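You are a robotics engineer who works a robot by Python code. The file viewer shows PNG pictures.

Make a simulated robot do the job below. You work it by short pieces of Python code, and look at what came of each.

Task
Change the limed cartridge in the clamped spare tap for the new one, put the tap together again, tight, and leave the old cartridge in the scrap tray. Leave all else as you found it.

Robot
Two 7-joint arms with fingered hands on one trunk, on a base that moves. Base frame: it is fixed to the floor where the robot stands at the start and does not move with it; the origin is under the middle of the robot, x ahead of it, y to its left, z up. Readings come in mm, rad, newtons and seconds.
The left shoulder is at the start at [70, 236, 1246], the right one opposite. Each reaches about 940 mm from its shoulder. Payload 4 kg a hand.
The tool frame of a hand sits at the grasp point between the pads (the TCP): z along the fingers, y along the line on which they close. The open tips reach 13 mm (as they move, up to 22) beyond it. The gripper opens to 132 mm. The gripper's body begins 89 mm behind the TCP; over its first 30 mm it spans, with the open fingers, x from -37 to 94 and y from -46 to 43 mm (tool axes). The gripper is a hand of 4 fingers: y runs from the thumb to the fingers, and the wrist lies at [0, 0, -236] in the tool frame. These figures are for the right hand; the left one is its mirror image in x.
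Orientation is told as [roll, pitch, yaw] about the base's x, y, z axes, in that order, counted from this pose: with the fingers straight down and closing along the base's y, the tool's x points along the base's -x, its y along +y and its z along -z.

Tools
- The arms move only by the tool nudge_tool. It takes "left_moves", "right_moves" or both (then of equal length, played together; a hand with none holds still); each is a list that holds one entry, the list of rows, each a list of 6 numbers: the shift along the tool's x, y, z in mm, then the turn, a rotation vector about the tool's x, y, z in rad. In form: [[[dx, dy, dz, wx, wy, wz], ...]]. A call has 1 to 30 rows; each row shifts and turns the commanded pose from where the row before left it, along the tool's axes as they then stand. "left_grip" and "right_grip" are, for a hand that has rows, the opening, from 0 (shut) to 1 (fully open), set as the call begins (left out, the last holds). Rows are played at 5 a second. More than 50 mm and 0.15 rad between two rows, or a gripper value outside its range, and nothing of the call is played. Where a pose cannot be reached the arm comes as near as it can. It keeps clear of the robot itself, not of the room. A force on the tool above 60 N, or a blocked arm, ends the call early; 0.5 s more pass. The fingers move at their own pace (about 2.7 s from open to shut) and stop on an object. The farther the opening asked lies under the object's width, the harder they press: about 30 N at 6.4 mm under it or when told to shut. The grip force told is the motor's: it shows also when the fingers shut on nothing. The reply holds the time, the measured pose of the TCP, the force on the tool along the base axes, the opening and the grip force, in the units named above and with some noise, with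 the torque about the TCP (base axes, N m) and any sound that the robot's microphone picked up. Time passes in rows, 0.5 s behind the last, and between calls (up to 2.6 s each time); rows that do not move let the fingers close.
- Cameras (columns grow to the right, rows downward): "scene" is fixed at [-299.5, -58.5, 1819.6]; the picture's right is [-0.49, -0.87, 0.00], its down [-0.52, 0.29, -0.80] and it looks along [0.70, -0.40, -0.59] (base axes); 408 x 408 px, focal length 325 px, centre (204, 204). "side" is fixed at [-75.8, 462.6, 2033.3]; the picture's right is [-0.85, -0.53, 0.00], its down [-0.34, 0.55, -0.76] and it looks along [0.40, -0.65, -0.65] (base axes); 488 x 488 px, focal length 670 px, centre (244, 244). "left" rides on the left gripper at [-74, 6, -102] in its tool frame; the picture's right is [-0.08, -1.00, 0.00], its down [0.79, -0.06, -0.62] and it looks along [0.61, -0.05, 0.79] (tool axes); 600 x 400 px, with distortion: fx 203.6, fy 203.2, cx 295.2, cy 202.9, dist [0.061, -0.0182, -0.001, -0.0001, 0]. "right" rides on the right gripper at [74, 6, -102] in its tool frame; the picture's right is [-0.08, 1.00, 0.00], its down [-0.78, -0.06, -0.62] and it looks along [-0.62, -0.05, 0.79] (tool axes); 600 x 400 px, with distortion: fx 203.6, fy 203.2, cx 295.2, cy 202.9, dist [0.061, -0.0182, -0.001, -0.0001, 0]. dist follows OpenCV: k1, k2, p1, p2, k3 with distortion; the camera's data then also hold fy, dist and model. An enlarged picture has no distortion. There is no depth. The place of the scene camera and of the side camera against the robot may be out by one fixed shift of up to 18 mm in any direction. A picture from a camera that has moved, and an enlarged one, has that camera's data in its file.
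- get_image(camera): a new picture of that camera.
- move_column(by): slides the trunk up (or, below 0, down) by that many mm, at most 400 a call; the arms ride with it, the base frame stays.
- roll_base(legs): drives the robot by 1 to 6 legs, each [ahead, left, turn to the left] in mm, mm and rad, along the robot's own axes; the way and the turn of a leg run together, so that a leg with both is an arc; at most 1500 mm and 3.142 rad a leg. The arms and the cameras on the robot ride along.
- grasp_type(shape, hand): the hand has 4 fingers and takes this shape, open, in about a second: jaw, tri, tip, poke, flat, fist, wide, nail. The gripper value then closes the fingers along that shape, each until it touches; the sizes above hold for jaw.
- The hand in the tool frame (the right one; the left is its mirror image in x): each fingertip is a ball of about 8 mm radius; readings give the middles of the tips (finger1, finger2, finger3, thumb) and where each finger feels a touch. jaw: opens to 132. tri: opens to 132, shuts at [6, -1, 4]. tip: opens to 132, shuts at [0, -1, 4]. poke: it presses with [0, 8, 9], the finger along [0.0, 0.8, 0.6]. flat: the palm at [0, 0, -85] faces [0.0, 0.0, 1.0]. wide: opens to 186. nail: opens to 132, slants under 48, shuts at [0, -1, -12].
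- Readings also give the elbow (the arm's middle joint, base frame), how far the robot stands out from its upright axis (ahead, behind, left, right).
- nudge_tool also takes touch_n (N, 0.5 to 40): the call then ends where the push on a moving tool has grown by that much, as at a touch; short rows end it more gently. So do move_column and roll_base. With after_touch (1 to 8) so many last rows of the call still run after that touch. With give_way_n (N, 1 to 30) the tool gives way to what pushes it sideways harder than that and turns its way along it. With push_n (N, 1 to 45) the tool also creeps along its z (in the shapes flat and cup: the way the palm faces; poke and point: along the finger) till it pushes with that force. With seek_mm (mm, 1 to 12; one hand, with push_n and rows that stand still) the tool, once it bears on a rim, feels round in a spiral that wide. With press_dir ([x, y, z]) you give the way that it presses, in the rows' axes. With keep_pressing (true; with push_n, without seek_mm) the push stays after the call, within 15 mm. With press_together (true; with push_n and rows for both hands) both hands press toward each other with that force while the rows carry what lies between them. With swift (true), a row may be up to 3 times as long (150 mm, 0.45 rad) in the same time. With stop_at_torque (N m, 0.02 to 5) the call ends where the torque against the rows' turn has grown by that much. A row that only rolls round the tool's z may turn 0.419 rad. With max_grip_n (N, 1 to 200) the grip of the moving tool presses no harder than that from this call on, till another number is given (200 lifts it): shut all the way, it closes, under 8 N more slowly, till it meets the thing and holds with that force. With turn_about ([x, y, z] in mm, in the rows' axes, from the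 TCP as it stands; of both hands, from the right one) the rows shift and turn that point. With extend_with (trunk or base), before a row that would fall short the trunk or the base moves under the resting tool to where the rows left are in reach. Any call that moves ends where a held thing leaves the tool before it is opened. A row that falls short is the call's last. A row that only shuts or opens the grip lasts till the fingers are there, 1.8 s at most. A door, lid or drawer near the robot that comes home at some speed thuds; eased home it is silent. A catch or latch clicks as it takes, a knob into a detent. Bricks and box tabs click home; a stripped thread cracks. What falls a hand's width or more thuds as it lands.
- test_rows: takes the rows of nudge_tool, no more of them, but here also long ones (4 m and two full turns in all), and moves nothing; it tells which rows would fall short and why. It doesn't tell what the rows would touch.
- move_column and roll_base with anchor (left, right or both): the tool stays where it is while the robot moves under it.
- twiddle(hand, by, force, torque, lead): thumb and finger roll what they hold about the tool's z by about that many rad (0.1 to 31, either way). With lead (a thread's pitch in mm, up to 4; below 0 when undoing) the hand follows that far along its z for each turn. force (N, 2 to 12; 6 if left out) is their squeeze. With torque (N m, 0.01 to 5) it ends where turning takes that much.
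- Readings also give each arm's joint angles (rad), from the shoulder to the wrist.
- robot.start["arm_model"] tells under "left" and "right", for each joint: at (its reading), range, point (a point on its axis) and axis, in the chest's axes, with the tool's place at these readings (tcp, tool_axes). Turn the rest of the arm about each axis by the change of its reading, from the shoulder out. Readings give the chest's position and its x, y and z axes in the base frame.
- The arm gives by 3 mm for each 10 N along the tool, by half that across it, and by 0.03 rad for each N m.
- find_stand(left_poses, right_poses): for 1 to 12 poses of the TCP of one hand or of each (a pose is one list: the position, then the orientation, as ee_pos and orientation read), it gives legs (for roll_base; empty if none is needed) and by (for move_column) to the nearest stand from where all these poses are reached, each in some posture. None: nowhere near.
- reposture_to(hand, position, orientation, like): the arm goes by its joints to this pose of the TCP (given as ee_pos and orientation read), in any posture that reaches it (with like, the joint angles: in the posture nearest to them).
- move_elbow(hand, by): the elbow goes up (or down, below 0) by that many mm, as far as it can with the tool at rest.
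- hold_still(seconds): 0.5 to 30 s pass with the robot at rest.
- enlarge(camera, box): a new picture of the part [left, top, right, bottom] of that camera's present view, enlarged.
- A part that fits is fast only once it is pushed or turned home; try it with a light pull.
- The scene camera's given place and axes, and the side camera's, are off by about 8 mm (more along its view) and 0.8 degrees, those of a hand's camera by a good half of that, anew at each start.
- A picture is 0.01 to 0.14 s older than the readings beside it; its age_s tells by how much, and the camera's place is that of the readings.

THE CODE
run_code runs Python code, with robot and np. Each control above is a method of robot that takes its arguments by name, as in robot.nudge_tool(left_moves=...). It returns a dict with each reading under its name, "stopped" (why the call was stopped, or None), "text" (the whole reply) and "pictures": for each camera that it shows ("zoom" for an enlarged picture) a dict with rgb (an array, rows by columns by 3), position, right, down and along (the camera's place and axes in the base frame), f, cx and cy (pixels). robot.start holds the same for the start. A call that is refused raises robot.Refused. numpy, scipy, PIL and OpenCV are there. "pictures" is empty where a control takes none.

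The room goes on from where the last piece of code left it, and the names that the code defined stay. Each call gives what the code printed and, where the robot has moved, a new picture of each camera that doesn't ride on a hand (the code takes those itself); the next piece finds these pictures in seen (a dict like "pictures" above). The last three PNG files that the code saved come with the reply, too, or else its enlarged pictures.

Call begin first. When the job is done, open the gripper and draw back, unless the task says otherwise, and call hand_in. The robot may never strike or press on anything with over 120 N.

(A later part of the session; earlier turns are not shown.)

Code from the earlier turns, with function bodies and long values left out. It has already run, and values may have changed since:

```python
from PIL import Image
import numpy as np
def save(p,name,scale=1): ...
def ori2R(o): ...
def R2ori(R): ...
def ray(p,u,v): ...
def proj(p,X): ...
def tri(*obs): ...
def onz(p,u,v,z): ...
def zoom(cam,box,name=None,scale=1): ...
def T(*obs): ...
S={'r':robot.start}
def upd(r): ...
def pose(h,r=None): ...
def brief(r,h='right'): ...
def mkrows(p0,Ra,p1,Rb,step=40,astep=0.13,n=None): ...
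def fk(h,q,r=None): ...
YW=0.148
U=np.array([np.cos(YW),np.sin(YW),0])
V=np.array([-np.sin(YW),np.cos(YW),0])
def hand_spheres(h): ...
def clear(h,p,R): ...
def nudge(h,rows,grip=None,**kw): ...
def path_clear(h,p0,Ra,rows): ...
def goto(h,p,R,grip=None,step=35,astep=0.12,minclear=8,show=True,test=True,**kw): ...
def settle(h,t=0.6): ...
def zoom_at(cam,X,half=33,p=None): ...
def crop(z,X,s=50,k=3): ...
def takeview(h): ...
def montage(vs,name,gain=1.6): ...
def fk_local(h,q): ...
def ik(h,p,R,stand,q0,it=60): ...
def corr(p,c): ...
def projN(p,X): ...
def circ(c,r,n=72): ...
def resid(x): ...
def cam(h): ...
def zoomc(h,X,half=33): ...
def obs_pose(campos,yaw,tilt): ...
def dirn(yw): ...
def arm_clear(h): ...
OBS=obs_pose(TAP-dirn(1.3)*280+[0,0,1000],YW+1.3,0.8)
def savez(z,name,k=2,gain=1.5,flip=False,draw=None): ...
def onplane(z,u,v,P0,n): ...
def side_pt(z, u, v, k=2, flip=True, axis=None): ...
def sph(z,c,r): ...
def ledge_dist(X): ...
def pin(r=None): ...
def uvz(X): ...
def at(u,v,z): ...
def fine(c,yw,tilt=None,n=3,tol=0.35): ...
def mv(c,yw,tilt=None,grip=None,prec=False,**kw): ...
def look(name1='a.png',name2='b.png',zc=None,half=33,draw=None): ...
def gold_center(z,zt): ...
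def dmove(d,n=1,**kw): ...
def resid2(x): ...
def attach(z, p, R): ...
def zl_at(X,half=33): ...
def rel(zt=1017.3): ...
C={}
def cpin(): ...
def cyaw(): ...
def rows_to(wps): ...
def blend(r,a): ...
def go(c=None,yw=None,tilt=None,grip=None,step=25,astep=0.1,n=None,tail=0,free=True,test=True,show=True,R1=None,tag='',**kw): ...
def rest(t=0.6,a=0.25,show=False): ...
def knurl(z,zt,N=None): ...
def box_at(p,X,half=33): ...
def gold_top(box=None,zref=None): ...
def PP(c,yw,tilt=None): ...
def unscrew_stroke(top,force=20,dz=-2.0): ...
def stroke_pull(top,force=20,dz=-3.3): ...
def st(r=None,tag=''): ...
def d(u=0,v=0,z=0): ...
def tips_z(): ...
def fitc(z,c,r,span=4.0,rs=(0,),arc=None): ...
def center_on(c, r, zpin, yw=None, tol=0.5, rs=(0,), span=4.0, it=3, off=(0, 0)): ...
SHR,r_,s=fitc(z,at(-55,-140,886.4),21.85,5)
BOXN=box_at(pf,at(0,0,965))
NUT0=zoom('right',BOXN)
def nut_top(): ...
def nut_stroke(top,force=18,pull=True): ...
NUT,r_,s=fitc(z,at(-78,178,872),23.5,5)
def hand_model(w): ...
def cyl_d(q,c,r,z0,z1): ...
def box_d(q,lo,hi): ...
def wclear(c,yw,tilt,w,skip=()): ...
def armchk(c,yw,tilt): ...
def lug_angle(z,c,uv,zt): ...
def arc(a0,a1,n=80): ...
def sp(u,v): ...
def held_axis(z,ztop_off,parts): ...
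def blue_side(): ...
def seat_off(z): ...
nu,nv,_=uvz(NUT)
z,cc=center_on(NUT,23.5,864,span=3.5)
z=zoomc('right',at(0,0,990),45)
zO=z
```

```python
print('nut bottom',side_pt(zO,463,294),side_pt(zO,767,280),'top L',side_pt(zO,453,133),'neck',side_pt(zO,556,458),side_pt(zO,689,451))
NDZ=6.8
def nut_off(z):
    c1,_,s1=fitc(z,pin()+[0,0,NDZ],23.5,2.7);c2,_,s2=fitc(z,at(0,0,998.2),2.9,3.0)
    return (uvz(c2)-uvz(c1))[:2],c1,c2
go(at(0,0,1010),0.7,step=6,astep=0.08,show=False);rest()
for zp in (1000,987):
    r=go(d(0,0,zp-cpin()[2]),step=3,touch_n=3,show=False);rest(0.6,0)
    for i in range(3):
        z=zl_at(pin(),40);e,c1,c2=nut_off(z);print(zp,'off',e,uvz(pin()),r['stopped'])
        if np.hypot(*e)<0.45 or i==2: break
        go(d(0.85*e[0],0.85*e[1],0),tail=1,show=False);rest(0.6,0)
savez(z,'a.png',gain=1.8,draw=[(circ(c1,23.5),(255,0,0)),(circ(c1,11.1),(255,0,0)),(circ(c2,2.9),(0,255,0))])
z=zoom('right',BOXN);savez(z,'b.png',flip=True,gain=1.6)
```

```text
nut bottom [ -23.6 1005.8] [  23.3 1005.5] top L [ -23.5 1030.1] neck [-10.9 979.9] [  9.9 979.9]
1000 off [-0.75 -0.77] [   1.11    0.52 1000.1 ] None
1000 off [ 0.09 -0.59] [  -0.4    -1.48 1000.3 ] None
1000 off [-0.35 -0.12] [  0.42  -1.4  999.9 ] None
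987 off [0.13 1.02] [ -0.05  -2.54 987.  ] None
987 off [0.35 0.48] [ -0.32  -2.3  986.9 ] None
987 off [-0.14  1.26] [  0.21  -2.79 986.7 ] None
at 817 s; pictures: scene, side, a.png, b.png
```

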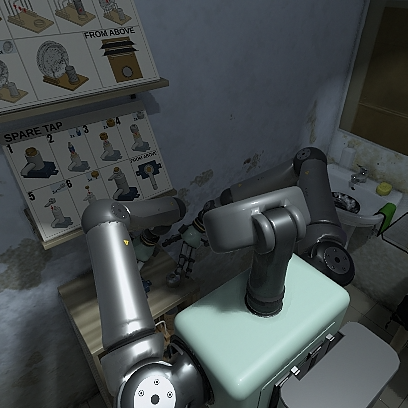

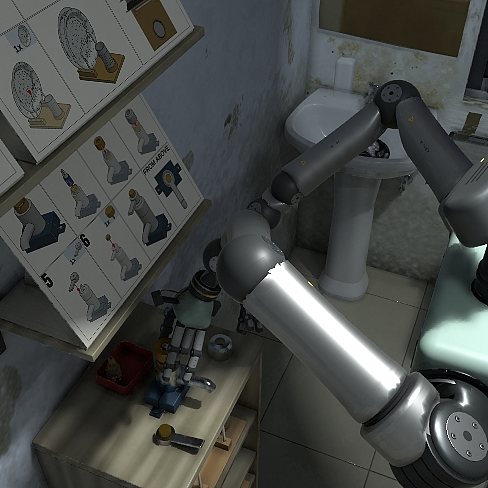

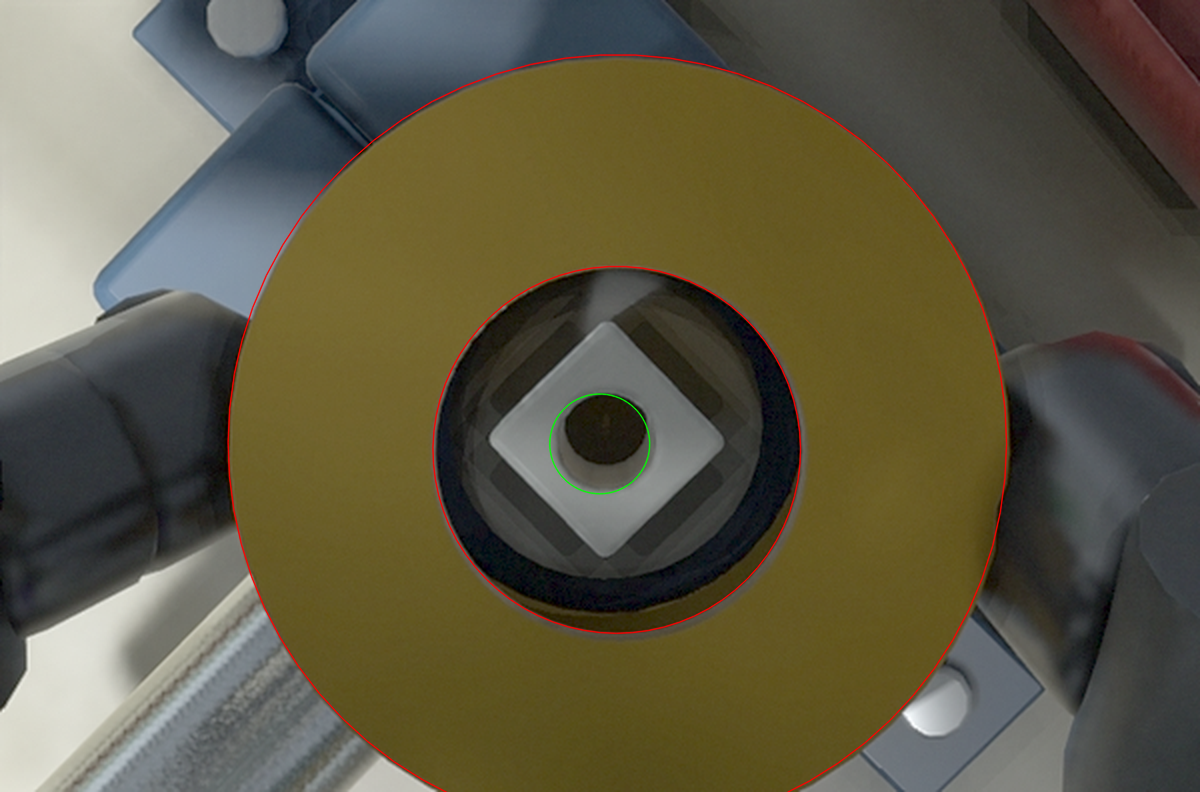

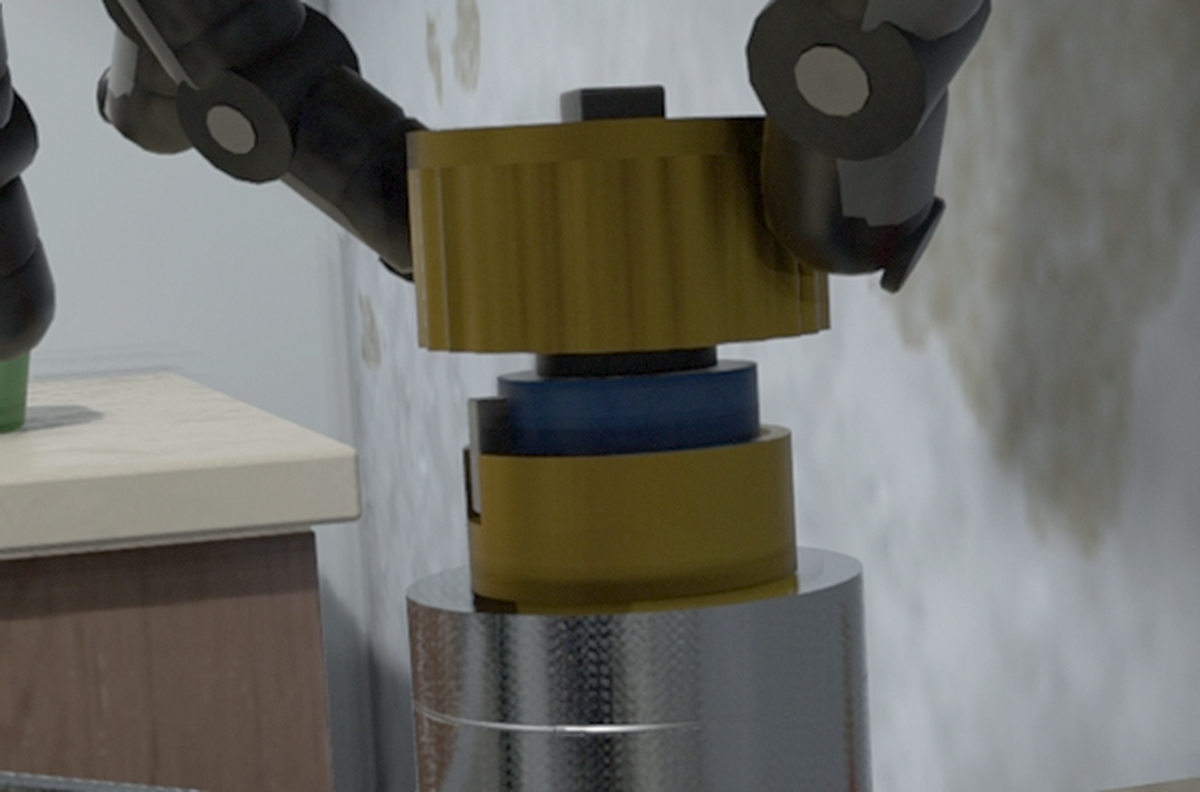

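```python
go(d(0.1,1.0,-4),n=3,tail=1,touch_n=3);rest(0.6,0)
z=zl_at(pin(),40);e,c1,c2=nut_off(z);print('off',e)
savez(z,'a.png',gain=1.8,draw=[(circ(c1,23.5),(255,0,0)),(circ(c1,11.1),(255,0,0)),(circ(c2,2.9),(0,255,0))])
if np.hypot(*e)>0.7: go(d(0.7*e[0],0.7*e[1],0),tail=1)
r=go(d(0,0,-19),n=19,tail=2,touch_n=3)
print(nut_top())
z=zoom('right',BOXN);savez(z,'b.png',flip=True,gain=1.6)
z=zl_at(pin(),40);savez(z,'c.png',gain=1.8)
```

```text
pin [ -0.07   0.09 982.5 ] ori [ 0.05  -0.552  0.697] F [ 0.6 -0.1 -1.1] T [-0.02 -0.02  0.02] w 41.2 g 17.8 |  {'left_touch': [None, [-0.2, 23.2, 5.1], None, [-0.3, -22.4, 3.1]]}
off [-0.32 -0.63]
 pin [ -0.07   0.09 982.6 ] ori [ 0.05  -0.552  0.697] F [ 0.3 -0.  -0.4] T [ 0.01  0.02 -0.01] w 41.2 g 17.9 |  {'left_touch': [None, [-0.1, 23.4, 5.3], None, [0.1, -23.3, 3.0]]}
 pin [  0.17  -0.37 967.9 ] ori [ 0.047 -0.55   0.699] F [-0.4 -1.2 -0.2] T [-0.09 -0.05 -0.02] w 41.2 g 18.3 | stopped in row 17 (left hand): the force on the tool changed by as much as was asked; the  {'left_touch': [None, [0.1, 23.4, 4.6], None, [0.3, -22.8, 2.8]]}
974.2
at 823 s; pictures: scene, side, a.png, b.png, c.png
```

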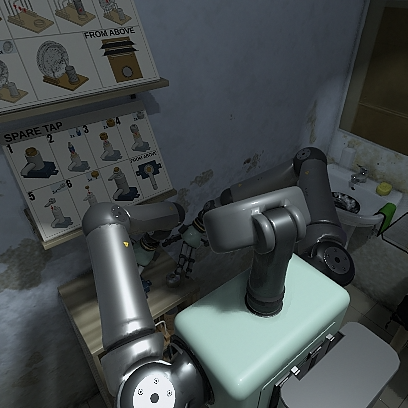

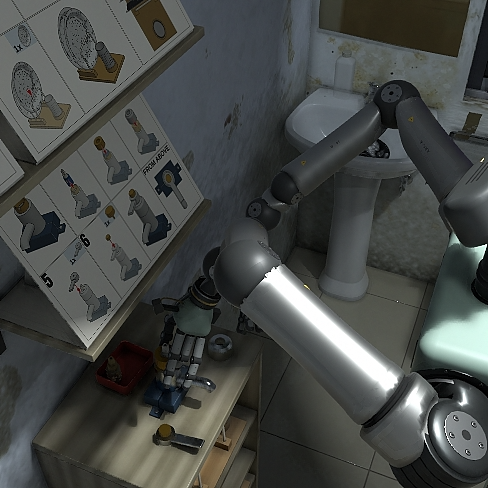

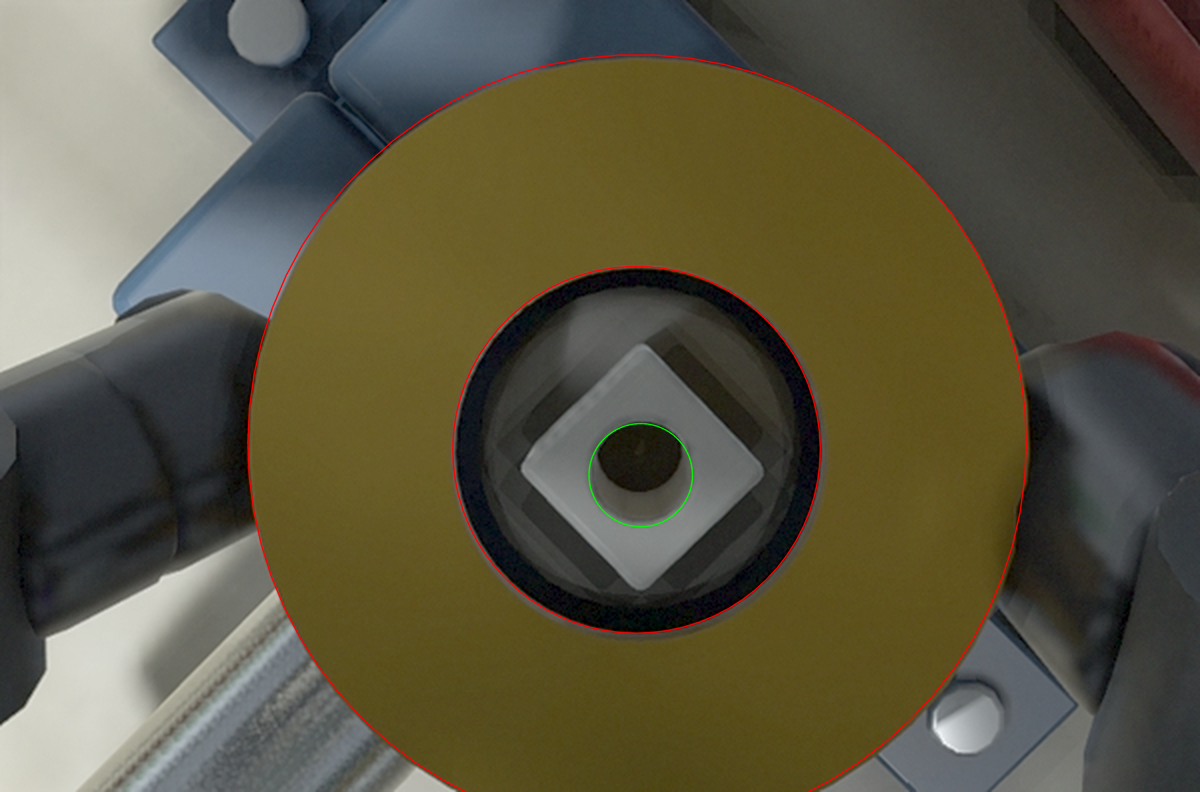

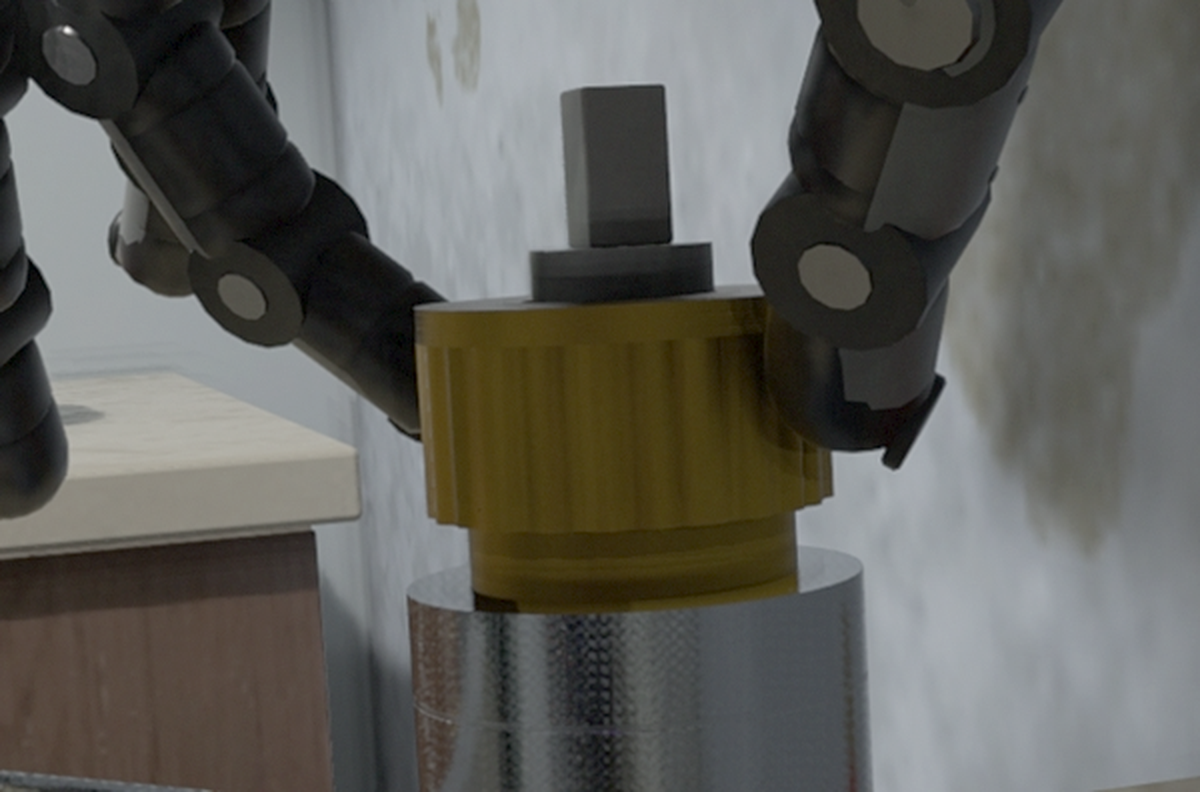

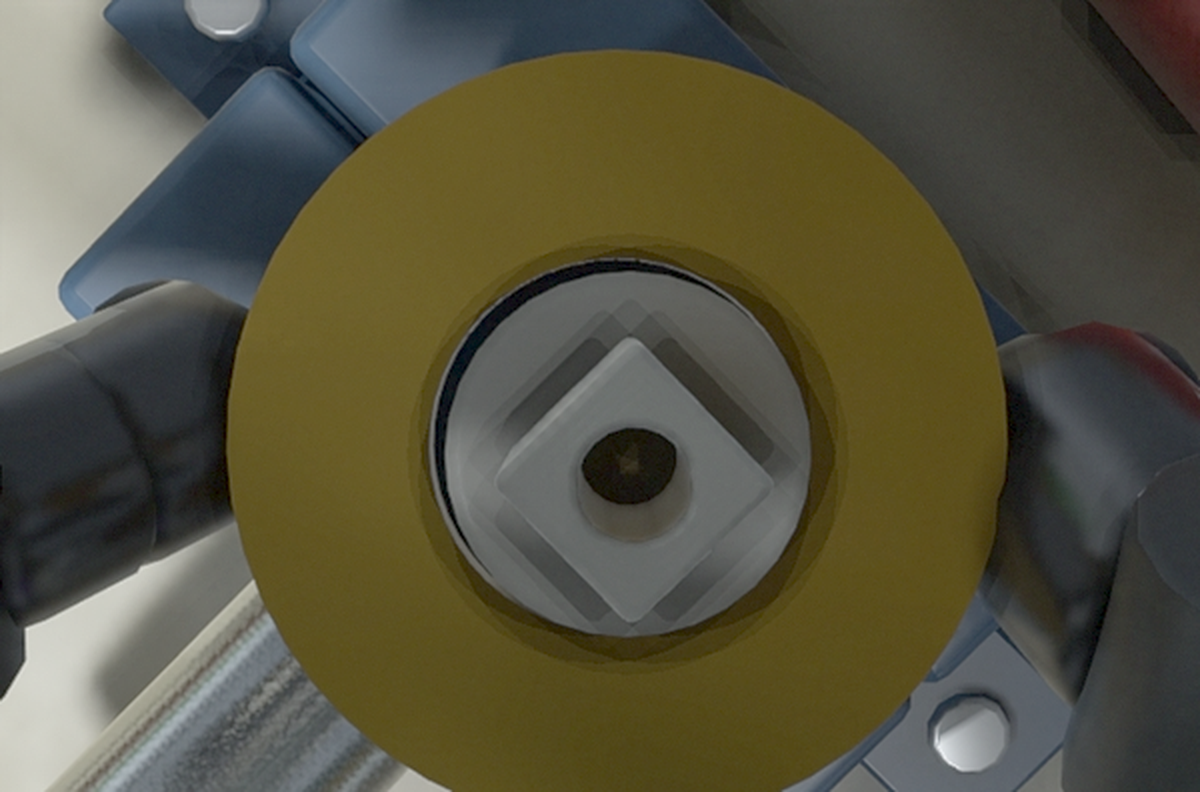

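```python
r=go(d(0,0,-1.8),n=2,tail=3)
c0=cpin()
for yw in (0.35,0,-0.35,-0.7):
    r=go(d(0,0,-0.1),yw,astep=0.06,tail=2,stop_at_torque=0.2);print('   top',nut_top())
    if r['stopped']: break
r=go(d(0,0,4),n=4,tail=3);print('pulled',nut_top())
r=go(d(0,0,-2.5),n=2,tail=3)
z=zoom('right',BOXN);savez(z,'b.png',flip=True,gain=1.6)
```

```text
pin [  0.29  -0.28 967.4 ] ori [ 0.046 -0.551  0.699] F [-1.7 -1.6  3.4] T [-0.04 -0.05  0.  ] w 41.2 g 18.1 |  {'left_touch': [None, [0.1, 22.9, 5.4], None, [0.2, -23.7, 3.1]]}
 pin [  0.6    1.04 966.6 ] ori [ 0.042 -0.551  0.346] F [ 0.2 -0.6  2.9] T [-0.04 -0.04  0.02] w 41.2 g 17.8 |  {'left_touch': [None, [-0.6, 22.7, 4.8], None, [-0.2, -23.5, 2.5]]}
   top 973.9
 pin [  0.34   0.28 966.51] ori [ 0.036 -0.557  0.007] F [1.1 0.  2.6] T [ 0.01 -0.01  0.05] w 41.2 g 17.4 |  {'left_touch': [None, [0.4, 23.2, 4.8], None, [0.1, -23.3, 3.0]]}
   top 973.85
 pin [ -0.61   1.27 966.4 ] ori [ 0.04  -0.55  -0.352] F [ 0.9 -2.1  0.3] T [-0.03  0.01  0.08] w 41.2 g 18.1 |  {'left_touch': [None, [-0.2, 22.7, 5.6], None, [0.2, -23.1, 3.2]]}
   top 973.7
 pin [ -0.46  -0.   967.4 ] ori [ 0.037 -0.55  -0.704] F [-1.4 -1.7  1.6] T [-0.04  0.03  0.06] w 41.2 g 17.9 |  {'left_touch': [None, [-0.6, 23.0, 5.0], None, [0.1, -23.2, 3.7]]}
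   top 973.55
 pin [ -0.76   0.66 966.3 ] ori [ 0.039 -0.55  -0.704] F [ 0.5 -2.  -5. ] T [0.03 0.04 0.02] w 41.2 g 17.7 |  {'left_touch': [None, [0.3, 22.8, 4.9], None, [-0.5, -23.2, 3.4]]}
pulled 973.7
 pin [ -0.77   0.55 965.9 ] ori [ 0.039 -0.552 -0.704] F [-0.4 -1.  -2.5] T [0.   0.03 0.08] w 41.2 g 17.6 |  {'left_touch': [None, [-0.1, 22.9, 5.1], None, [0.2, -22.8, 3.5]]}
at 833 s; pictures: scene, side, b.png
```

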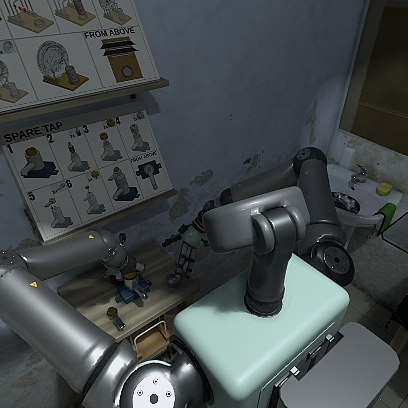

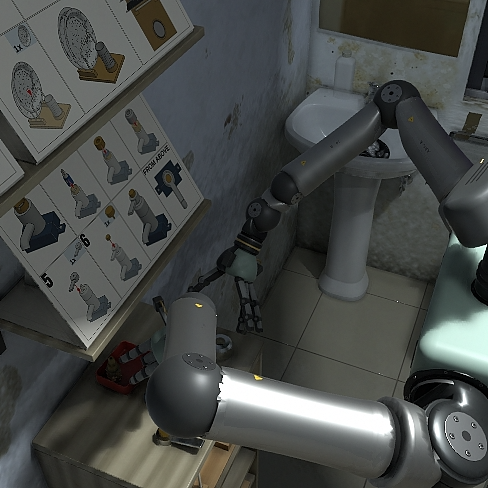

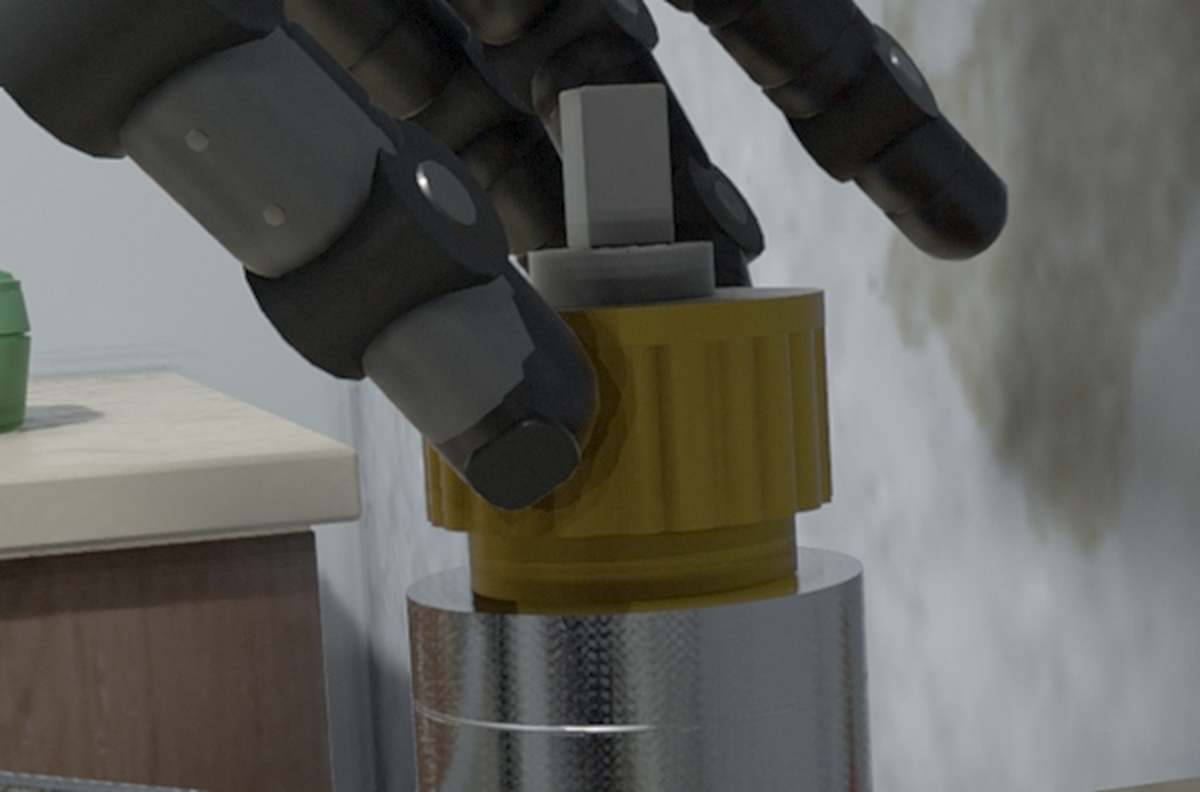

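```python
def regrip_nut(top,force=18,yw=0.7):
    zc=top-9.0
    go(grip=0.46,tail=3,show=False);go(at(0,0,zc),yw,astep=0.14,show=False);rest(0.5,0.3)
    for i in range(2):
        z=zl_at(at(0,0,top));cc,_,s=fitc(z,at(0,0,top),23.5,3);e=cc-pin();e[2]=0
        if np.linalg.norm(e)<0.8: break
        C['p']=C['p']-0.7*e;go(at(0,0,zc),yw,show=False,tail=1)
    go(grip=0.0,tail=4,max_grip_n=force,show=False);return e,zc
h=973.6;NS=1
for i in range(10):
    e,zc=regrip_nut(h)
    r=go(at(0,0,zc-0.35),-0.7,astep=0.08,stop_at_torque=0.14,tail=2,show=False);NS+=1
    h=nut_top();print(NS,'e',np.round([e@U,e@V],1),'T',r['left_ft_torque'],'F',r.get('left_mean force'),'top',h,r['stopped'],[r[k] for k in r if 'sound' in k])
    if r['stopped']: break
z=zoom('right',BOXN);savez(z,'b.png',flip=True,gain=1.6)
```

```text
2 e [ 0.6 -0.1] T [0.02, 0.08, 0.05] F [-0.86, -0.35, -0.62] top 973.4 None []
3 e [0.3 0.3] T [-0.03, 0.05, 0.03] F [-2.38, -0.63, 0.15] top 972.8 None []
4 e [-0.5 -0.6] T [-0.02, 0.05, 0.04] F [-0.86, -1.25, 0.5] top 972.6 None []
5 e [-0.2 -0.2] T [-0.03, 0.0, 0.05] F [0.17, -2.23, -0.13] top 972.3 None []
6 e [ 0.3 -0.6] T [-0.02, 0.0, 0.01] F [0.81, -2.31, -0.18] top 972.0 None []
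7 e [0.3 0.7] T [0.01, 0.0, 0.01] F [0.02, -2.48, -0.14] top 971.5 None []
8 e [ 0.4 -0.5] T [0.04, 0.0, 0.03] F [1.01, -0.05, -0.25] top 971.3 None []
9 e [-0.2 -1.3] T [-0.02, 0.01, 0.03] F [-3.02, -1.34, -0.03] top 970.6 None []
10 e [-0.4  0.3] T [-0.07, 0.01, 0.02] F [-1.3, -1.25, 1.73] top 970.3 None []
11 e [-0.1 -0.5] T [0.04, -0.01, 0.04] F [-2.34, -2.11, -0.08] top 970.05 None []
at 955 s; pictures: scene, side, b.png
```

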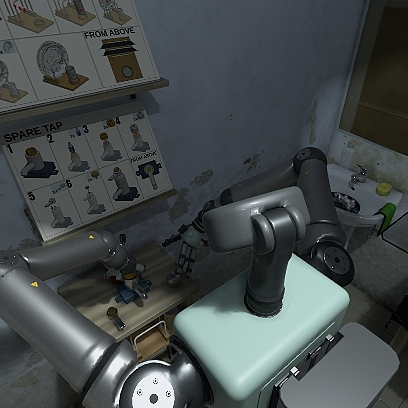

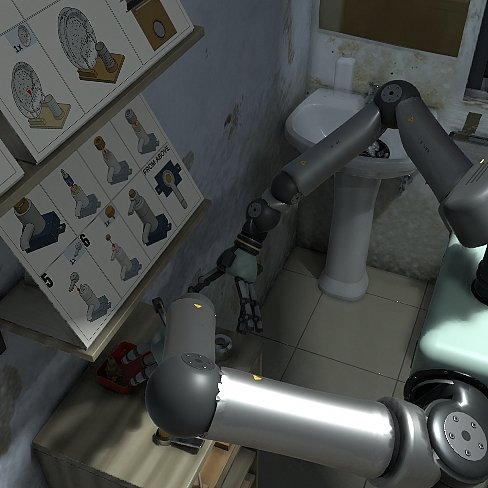

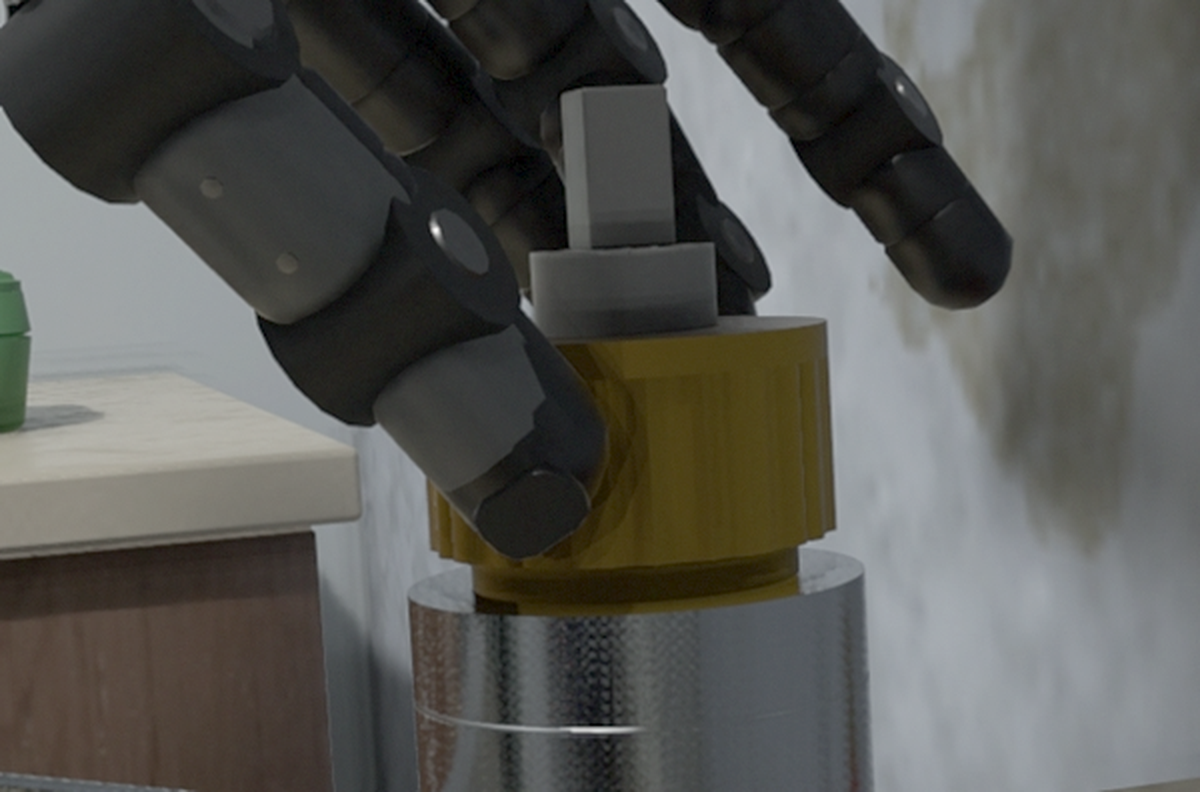

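```python
def tz(n=2):
    return np.mean([S['r']['left_ft_torque'][2]]+[settle('left',0.5)['left_ft_torque'][2] for i in range(n)])
def snd(r): return [r[k] for k in r if 'sound' in k or 'heard' in k]
def tighten(c,y0,y1,limit,stepf,log):
    yw=y0;t=0
    while yw>y1+1e-6:
        yw=max(y1,yw-stepf(t));r=go(c,yw,astep=0.04,tail=1,stop_at_torque=0.15,show=False);t=tz()
        log.append((round(yw,2),round(S['r']['left_orientation'][2]-YW,3),round(float(t),3)))
        if r['stopped'] or snd(r): print('stopped',r['stopped'],snd(r));return True
        if t>=limit: return True
    return False
for k in range(3):
    e,zc=regrip_nut(h,28);NS+=1;log=[]
    done=tighten(at(0,0,zc-0.2),0.7,-0.7,0.19,lambda t:0.14 if t<0.09 else 0.06,log)
    h=nut_top();print(NS,[(a,c_) for a,b,c_ in log],'top',h)
    if done: break
st()
z=zoom('right',BOXN);savez(z,'b.png',flip=True,gain=1.6)
```

```text
12 [(0.56, 0.057), (0.42, 0.02), (0.28, 0.027), (0.14, 0.023), (-0.0, 0.04), (-0.14, 0.04), (-0.28, 0.043), (-0.42, 0.017), (-0.56, 0.027), (-0.7, 0.027)] top 969.7
13 [(0.56, 0.03), (0.42, 0.033), (0.28, 0.043), (0.14, 0.02), (-0.0, 0.033), (-0.14, 0.03), (-0.28, 0.013), (-0.42, 0.037), (-0.56, 0.01), (-0.7, 0.063)] top 969.6
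14 [(0.56, 0.03), (0.42, 0.067), (0.28, 0.077), (0.14, 0.09), (0.08, 0.117), (0.02, 0.113), (-0.04, 0.153), (-0.1, 0.147), (-0.16, 0.177), (-0.22, 0.21)] top 969.3
 pin [ -0.54   0.08 961.01] ori [ 0.042 -0.556 -0.22 ] F [ 3.1 -2.1 -1.5] T [-0.03  0.03  0.22] w 40.7 g 27.9 |  {'left_touch': [None, [-0.5, 21.4, 4.6], None, [0.2, -24.0, 3.0]]}
at 1044 s; pictures: scene, side, b.png
```

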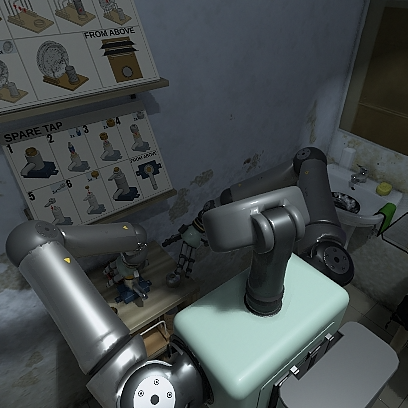

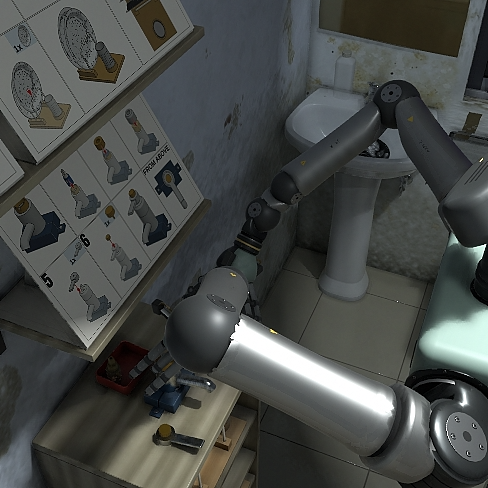

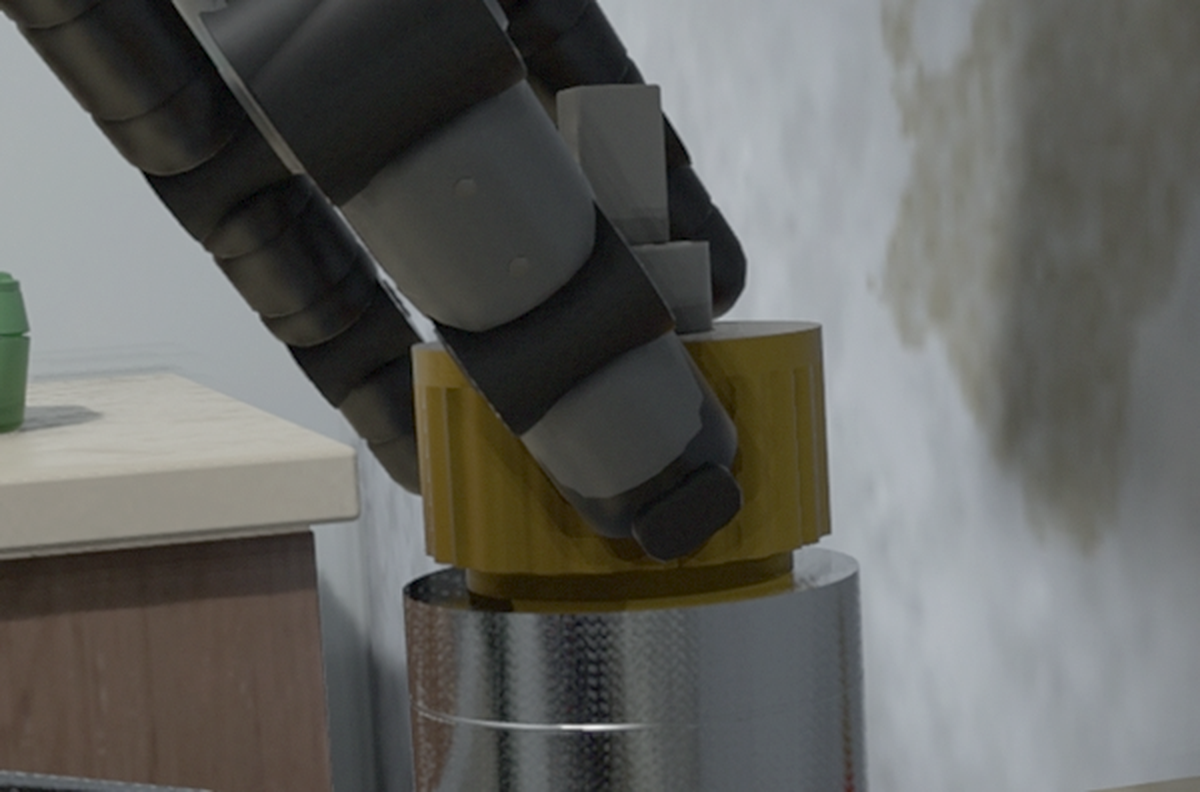

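```python
log=[]
done=tighten(at(0,0,zc-0.2),-0.22,-0.42,0.29,lambda t:0.025,log)
print(log,nut_top());print(S['r']['text'][-400:])
```

```text
[(-0.24, -0.24, 0.217), (-0.27, -0.269, 0.2), (-0.3, -0.295, 0.23), (-0.32, -0.313, 0.257), (-0.35, -0.337, 0.25), (-0.37, -0.366, 0.273), (-0.4, -0.391, 0.25), (-0.42, -0.416, 0.293)] 969.5
 -11.9], [-0.1, -76.7, 3.9]]
right_joint angles: [-1.084, 2.347, 0.639, 1.873, -0.129, 0.346, -0.117]
right_elbow: [294.1, -757.9, 1346.2]
trunk travel left (down, up): [-728.0, 212.0]
robot x, y, heading: [-79.0, -337.5, 0.147]
stands out: [670.0, 288.0, 399.0, 557.0]
chest position: [-75.0, -337.7, 1248.8]
chest axes: [[0.9892, 0.1468, -0.0047], [-0.1468, 0.9892, 0.0012], [0.0048, -0.0004, 1.0]]
at 1056 s; pictures: scene, side, 1576_zoom.png
```

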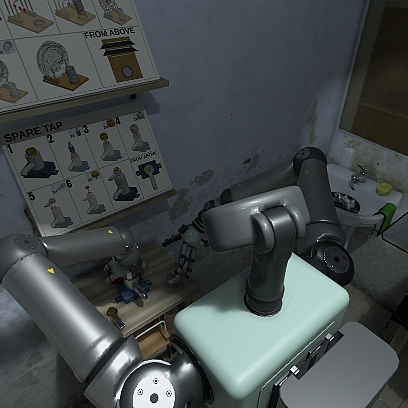

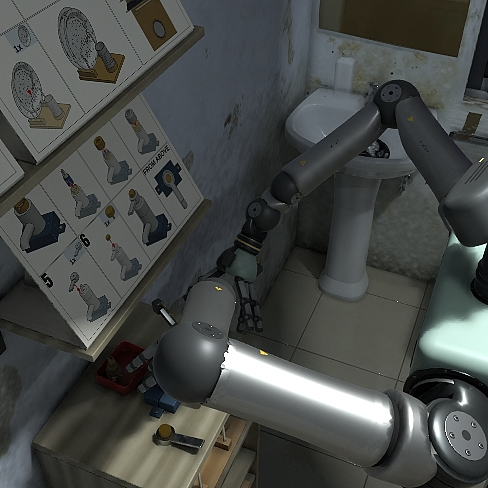

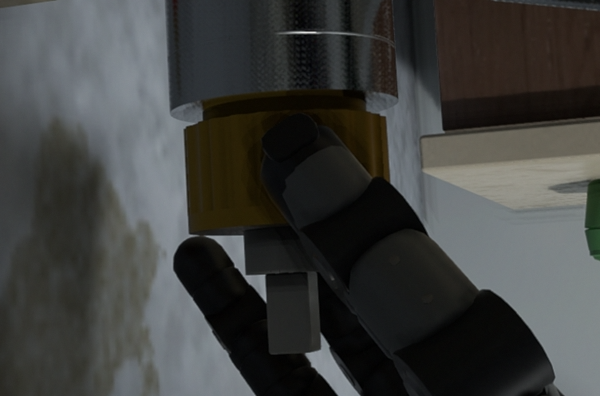

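```python
go(grip=0.48,tail=3);go(at(0,0,1022),-0.1,step=10,show=False)
z=zoom('right',BOXN);Image.fromarray(np.hstack([(255*(a['rgb'][::-1,::-1,][:,150:450]/255)**(1/1.8)).astype(np.uint8) for a in (NUT0,z)])).resize((1200,792),Image.LANCZOS).save('a.png')
goto('right',OBS[0]-dirn(1.3)*130+[0,0,0],OBS[1])
nu,nv,_=uvz(SHR);ROLL=0.03
go(at(-50,-60,1022),0.2,grip=0.53,step=25,show=False)
go(at(nu,nv,1000),0.3,step=25,show=False)
go(at(nu,nv,910),0.3,step=20,show=False);rest()
z,cc=center_on(SHR,21.85,910,span=5,it=2)
go(d(0,0,874-cpin()[2]),step=5,touch_n=4);rest(0.5,0)
z,cc=center_on(SHR,21.85,874,span=3.5)
savez(z,'b.png',gain=1.5,draw=[(circ(cc,21.85),(255,0,0)),([pin()],(0,255,0))])
r=go(grip=0.0,tail=6,max_grip_n=12)
r=go(d(0,0,20),n=4,tail=1)
z=zoomc('right',pin(),50);savez(z,'c.png',flip=True,gain=1.6)
```

```text
pin [  0.3   -0.76 959.41] ori [ 0.043 -0.557 -0.426] F [ 0.1 -0.3 -0. ] T [-0.01  0.04 -0.03] w 63.3 g 0.0 |  
t: 1063.2 | ee_pos: [487.1, -495.1, 982.7] | orientation: [-0.001, -0.804, 1.449] | force: [0.9, -0.5, -0.4] | ft_torque: [0.03, -0.07, 0.03] | width: 131.7 | grasp_force: 0.1 | stopped: None
    right joints allow a turn about the tool's z of : [3.491, -2.967]
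   centre off [0.15 0.13] r 21.85 score 0.073 pin [ -54.1  -140.59  910.2 ]
 pin [ -56.05 -140.1   875.8 ] ori [ 0.032 -0.551  0.295] F [ 0.4  0.5 -0.4] T [-0.01  0.    0.  ] w 68.6 g 0.1 |  
   centre off [ 1.92 -0.13] r 21.85 score 0.047 pin [ -55.67 -140.26  875.6 ]
   centre off [ 0.23 -1.3 ] r 21.85 score 0.048 pin [ -53.24 -139.6   875.7 ]
   centre off [-0.21  0.5 ] r 21.85 score 0.047 pin [ -53.88 -141.24  875.4 ]
 pin [ -53.89 -141.23  875.4 ] ori [ 0.031 -0.552  0.294] F [-0.1 -0.1  0.1] T [-0.02  0.   -0.01] w 46.7 g 12.3 |  {'left_touch': [None, [-0.1, 25.9, 5.1], None, [-0.2, -26.5, 3.5]]}
 pin [ -53.55 -141.69  894.2 ] ori [ 0.031 -0.552  0.294] F [ 0.9 -0.8 -0.3] T [0.01 0.03 0.01] w 46.7 g 11.9 |  {'left_touch': [None, [0.1, 25.7, 4.4], None, [0.1, -26.5, 4.6]]}
at 1078 s; pictures: scene, side, a.png, b.png, c.png
```

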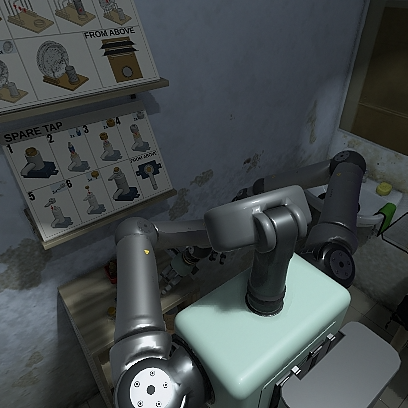

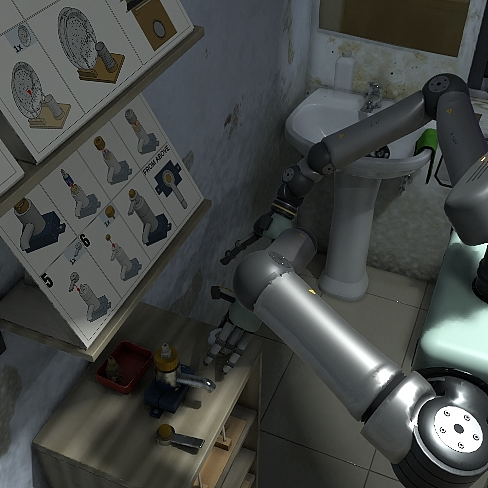

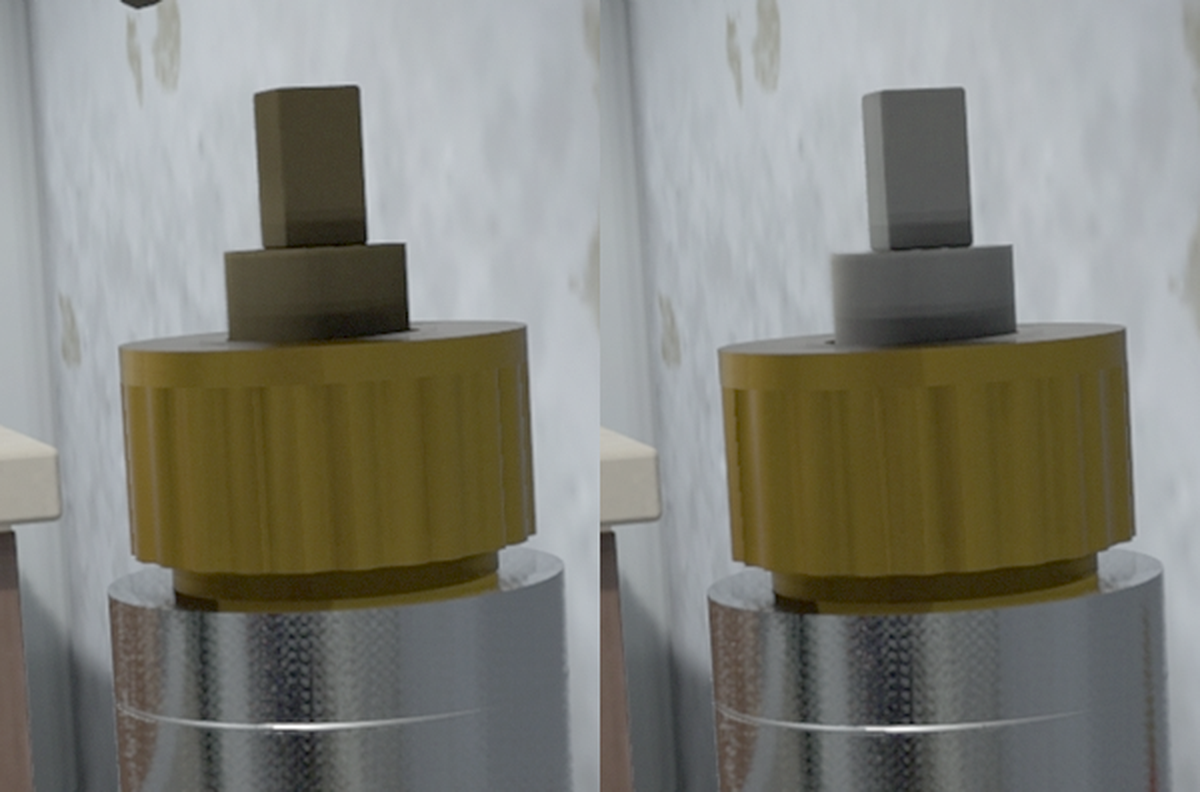

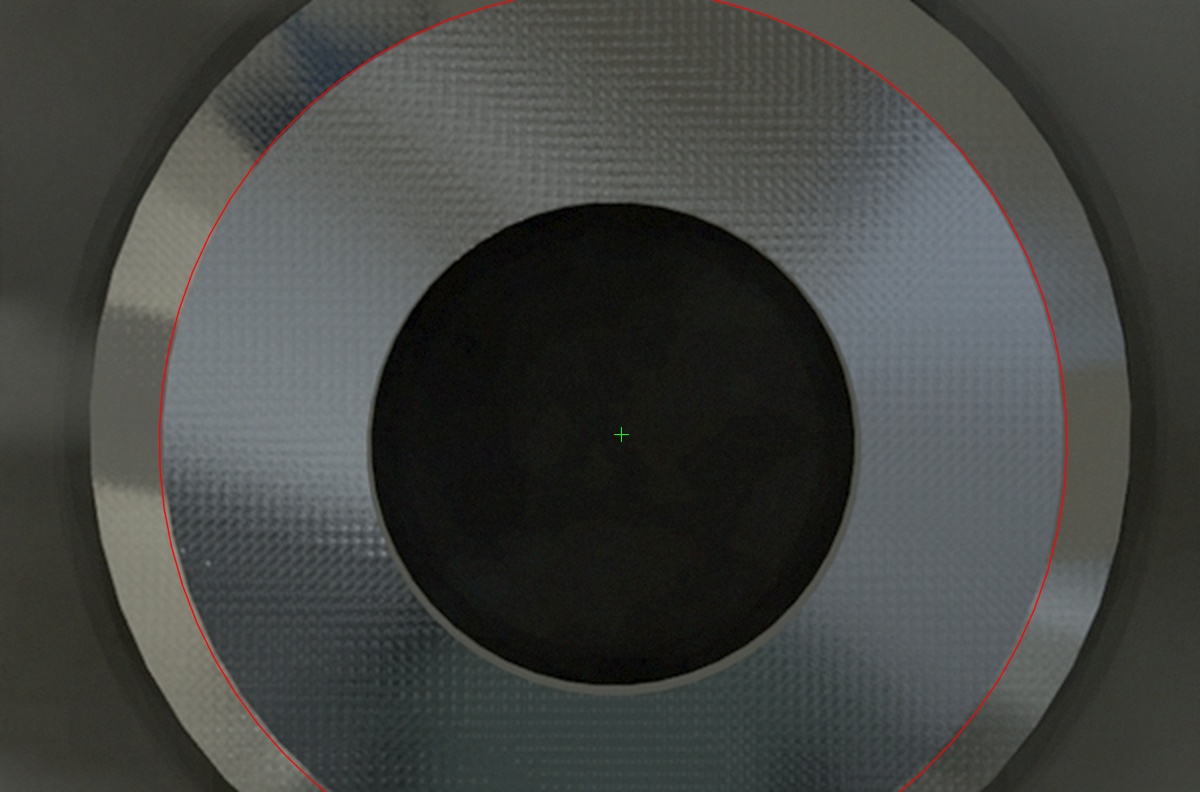

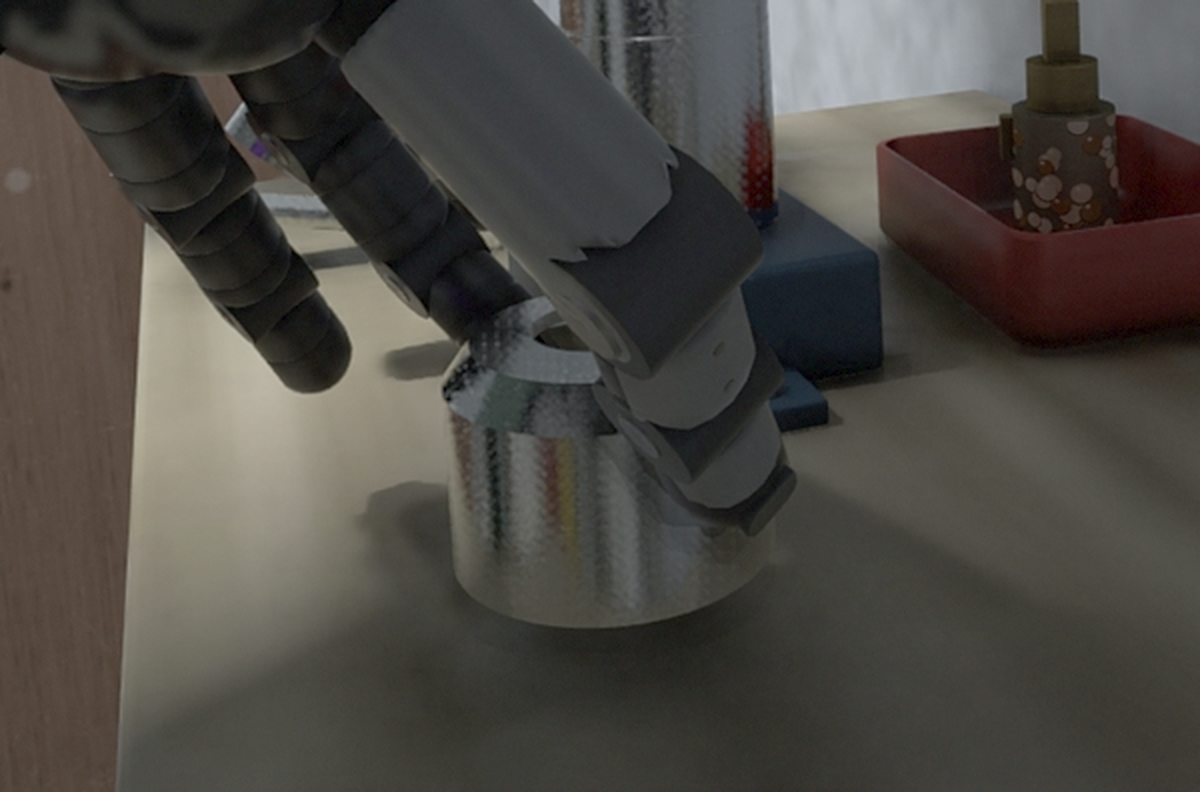

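```python
go(at(nu,nv,1034),0.3,step=20,show=False)
go(at(-55,0,1034),0.0,step=20,show=False)
goto('right',OBS[0]+[0,0,-5],OBS[1],show=False);settle('right')
z=zoomc('right',at(-25,0,1000),55);savez(z,'a.png',flip=True,gain=1.5);zO=z
st()
```

```text
pin [ -58.91   -0.34 1036.5 ] ori [ 0.031 -0.552 -0.004] F [ 0.1 -0.3 -0.2] T [-0.01 -0.01  0.01] w 46.7 g 12.1 |  {'left_touch': [None, [-0.4, 25.8, 5.0], None, [-0.6, -26.7, 3.2]]}
at 1084 s; pictures: scene, side, a.png
```

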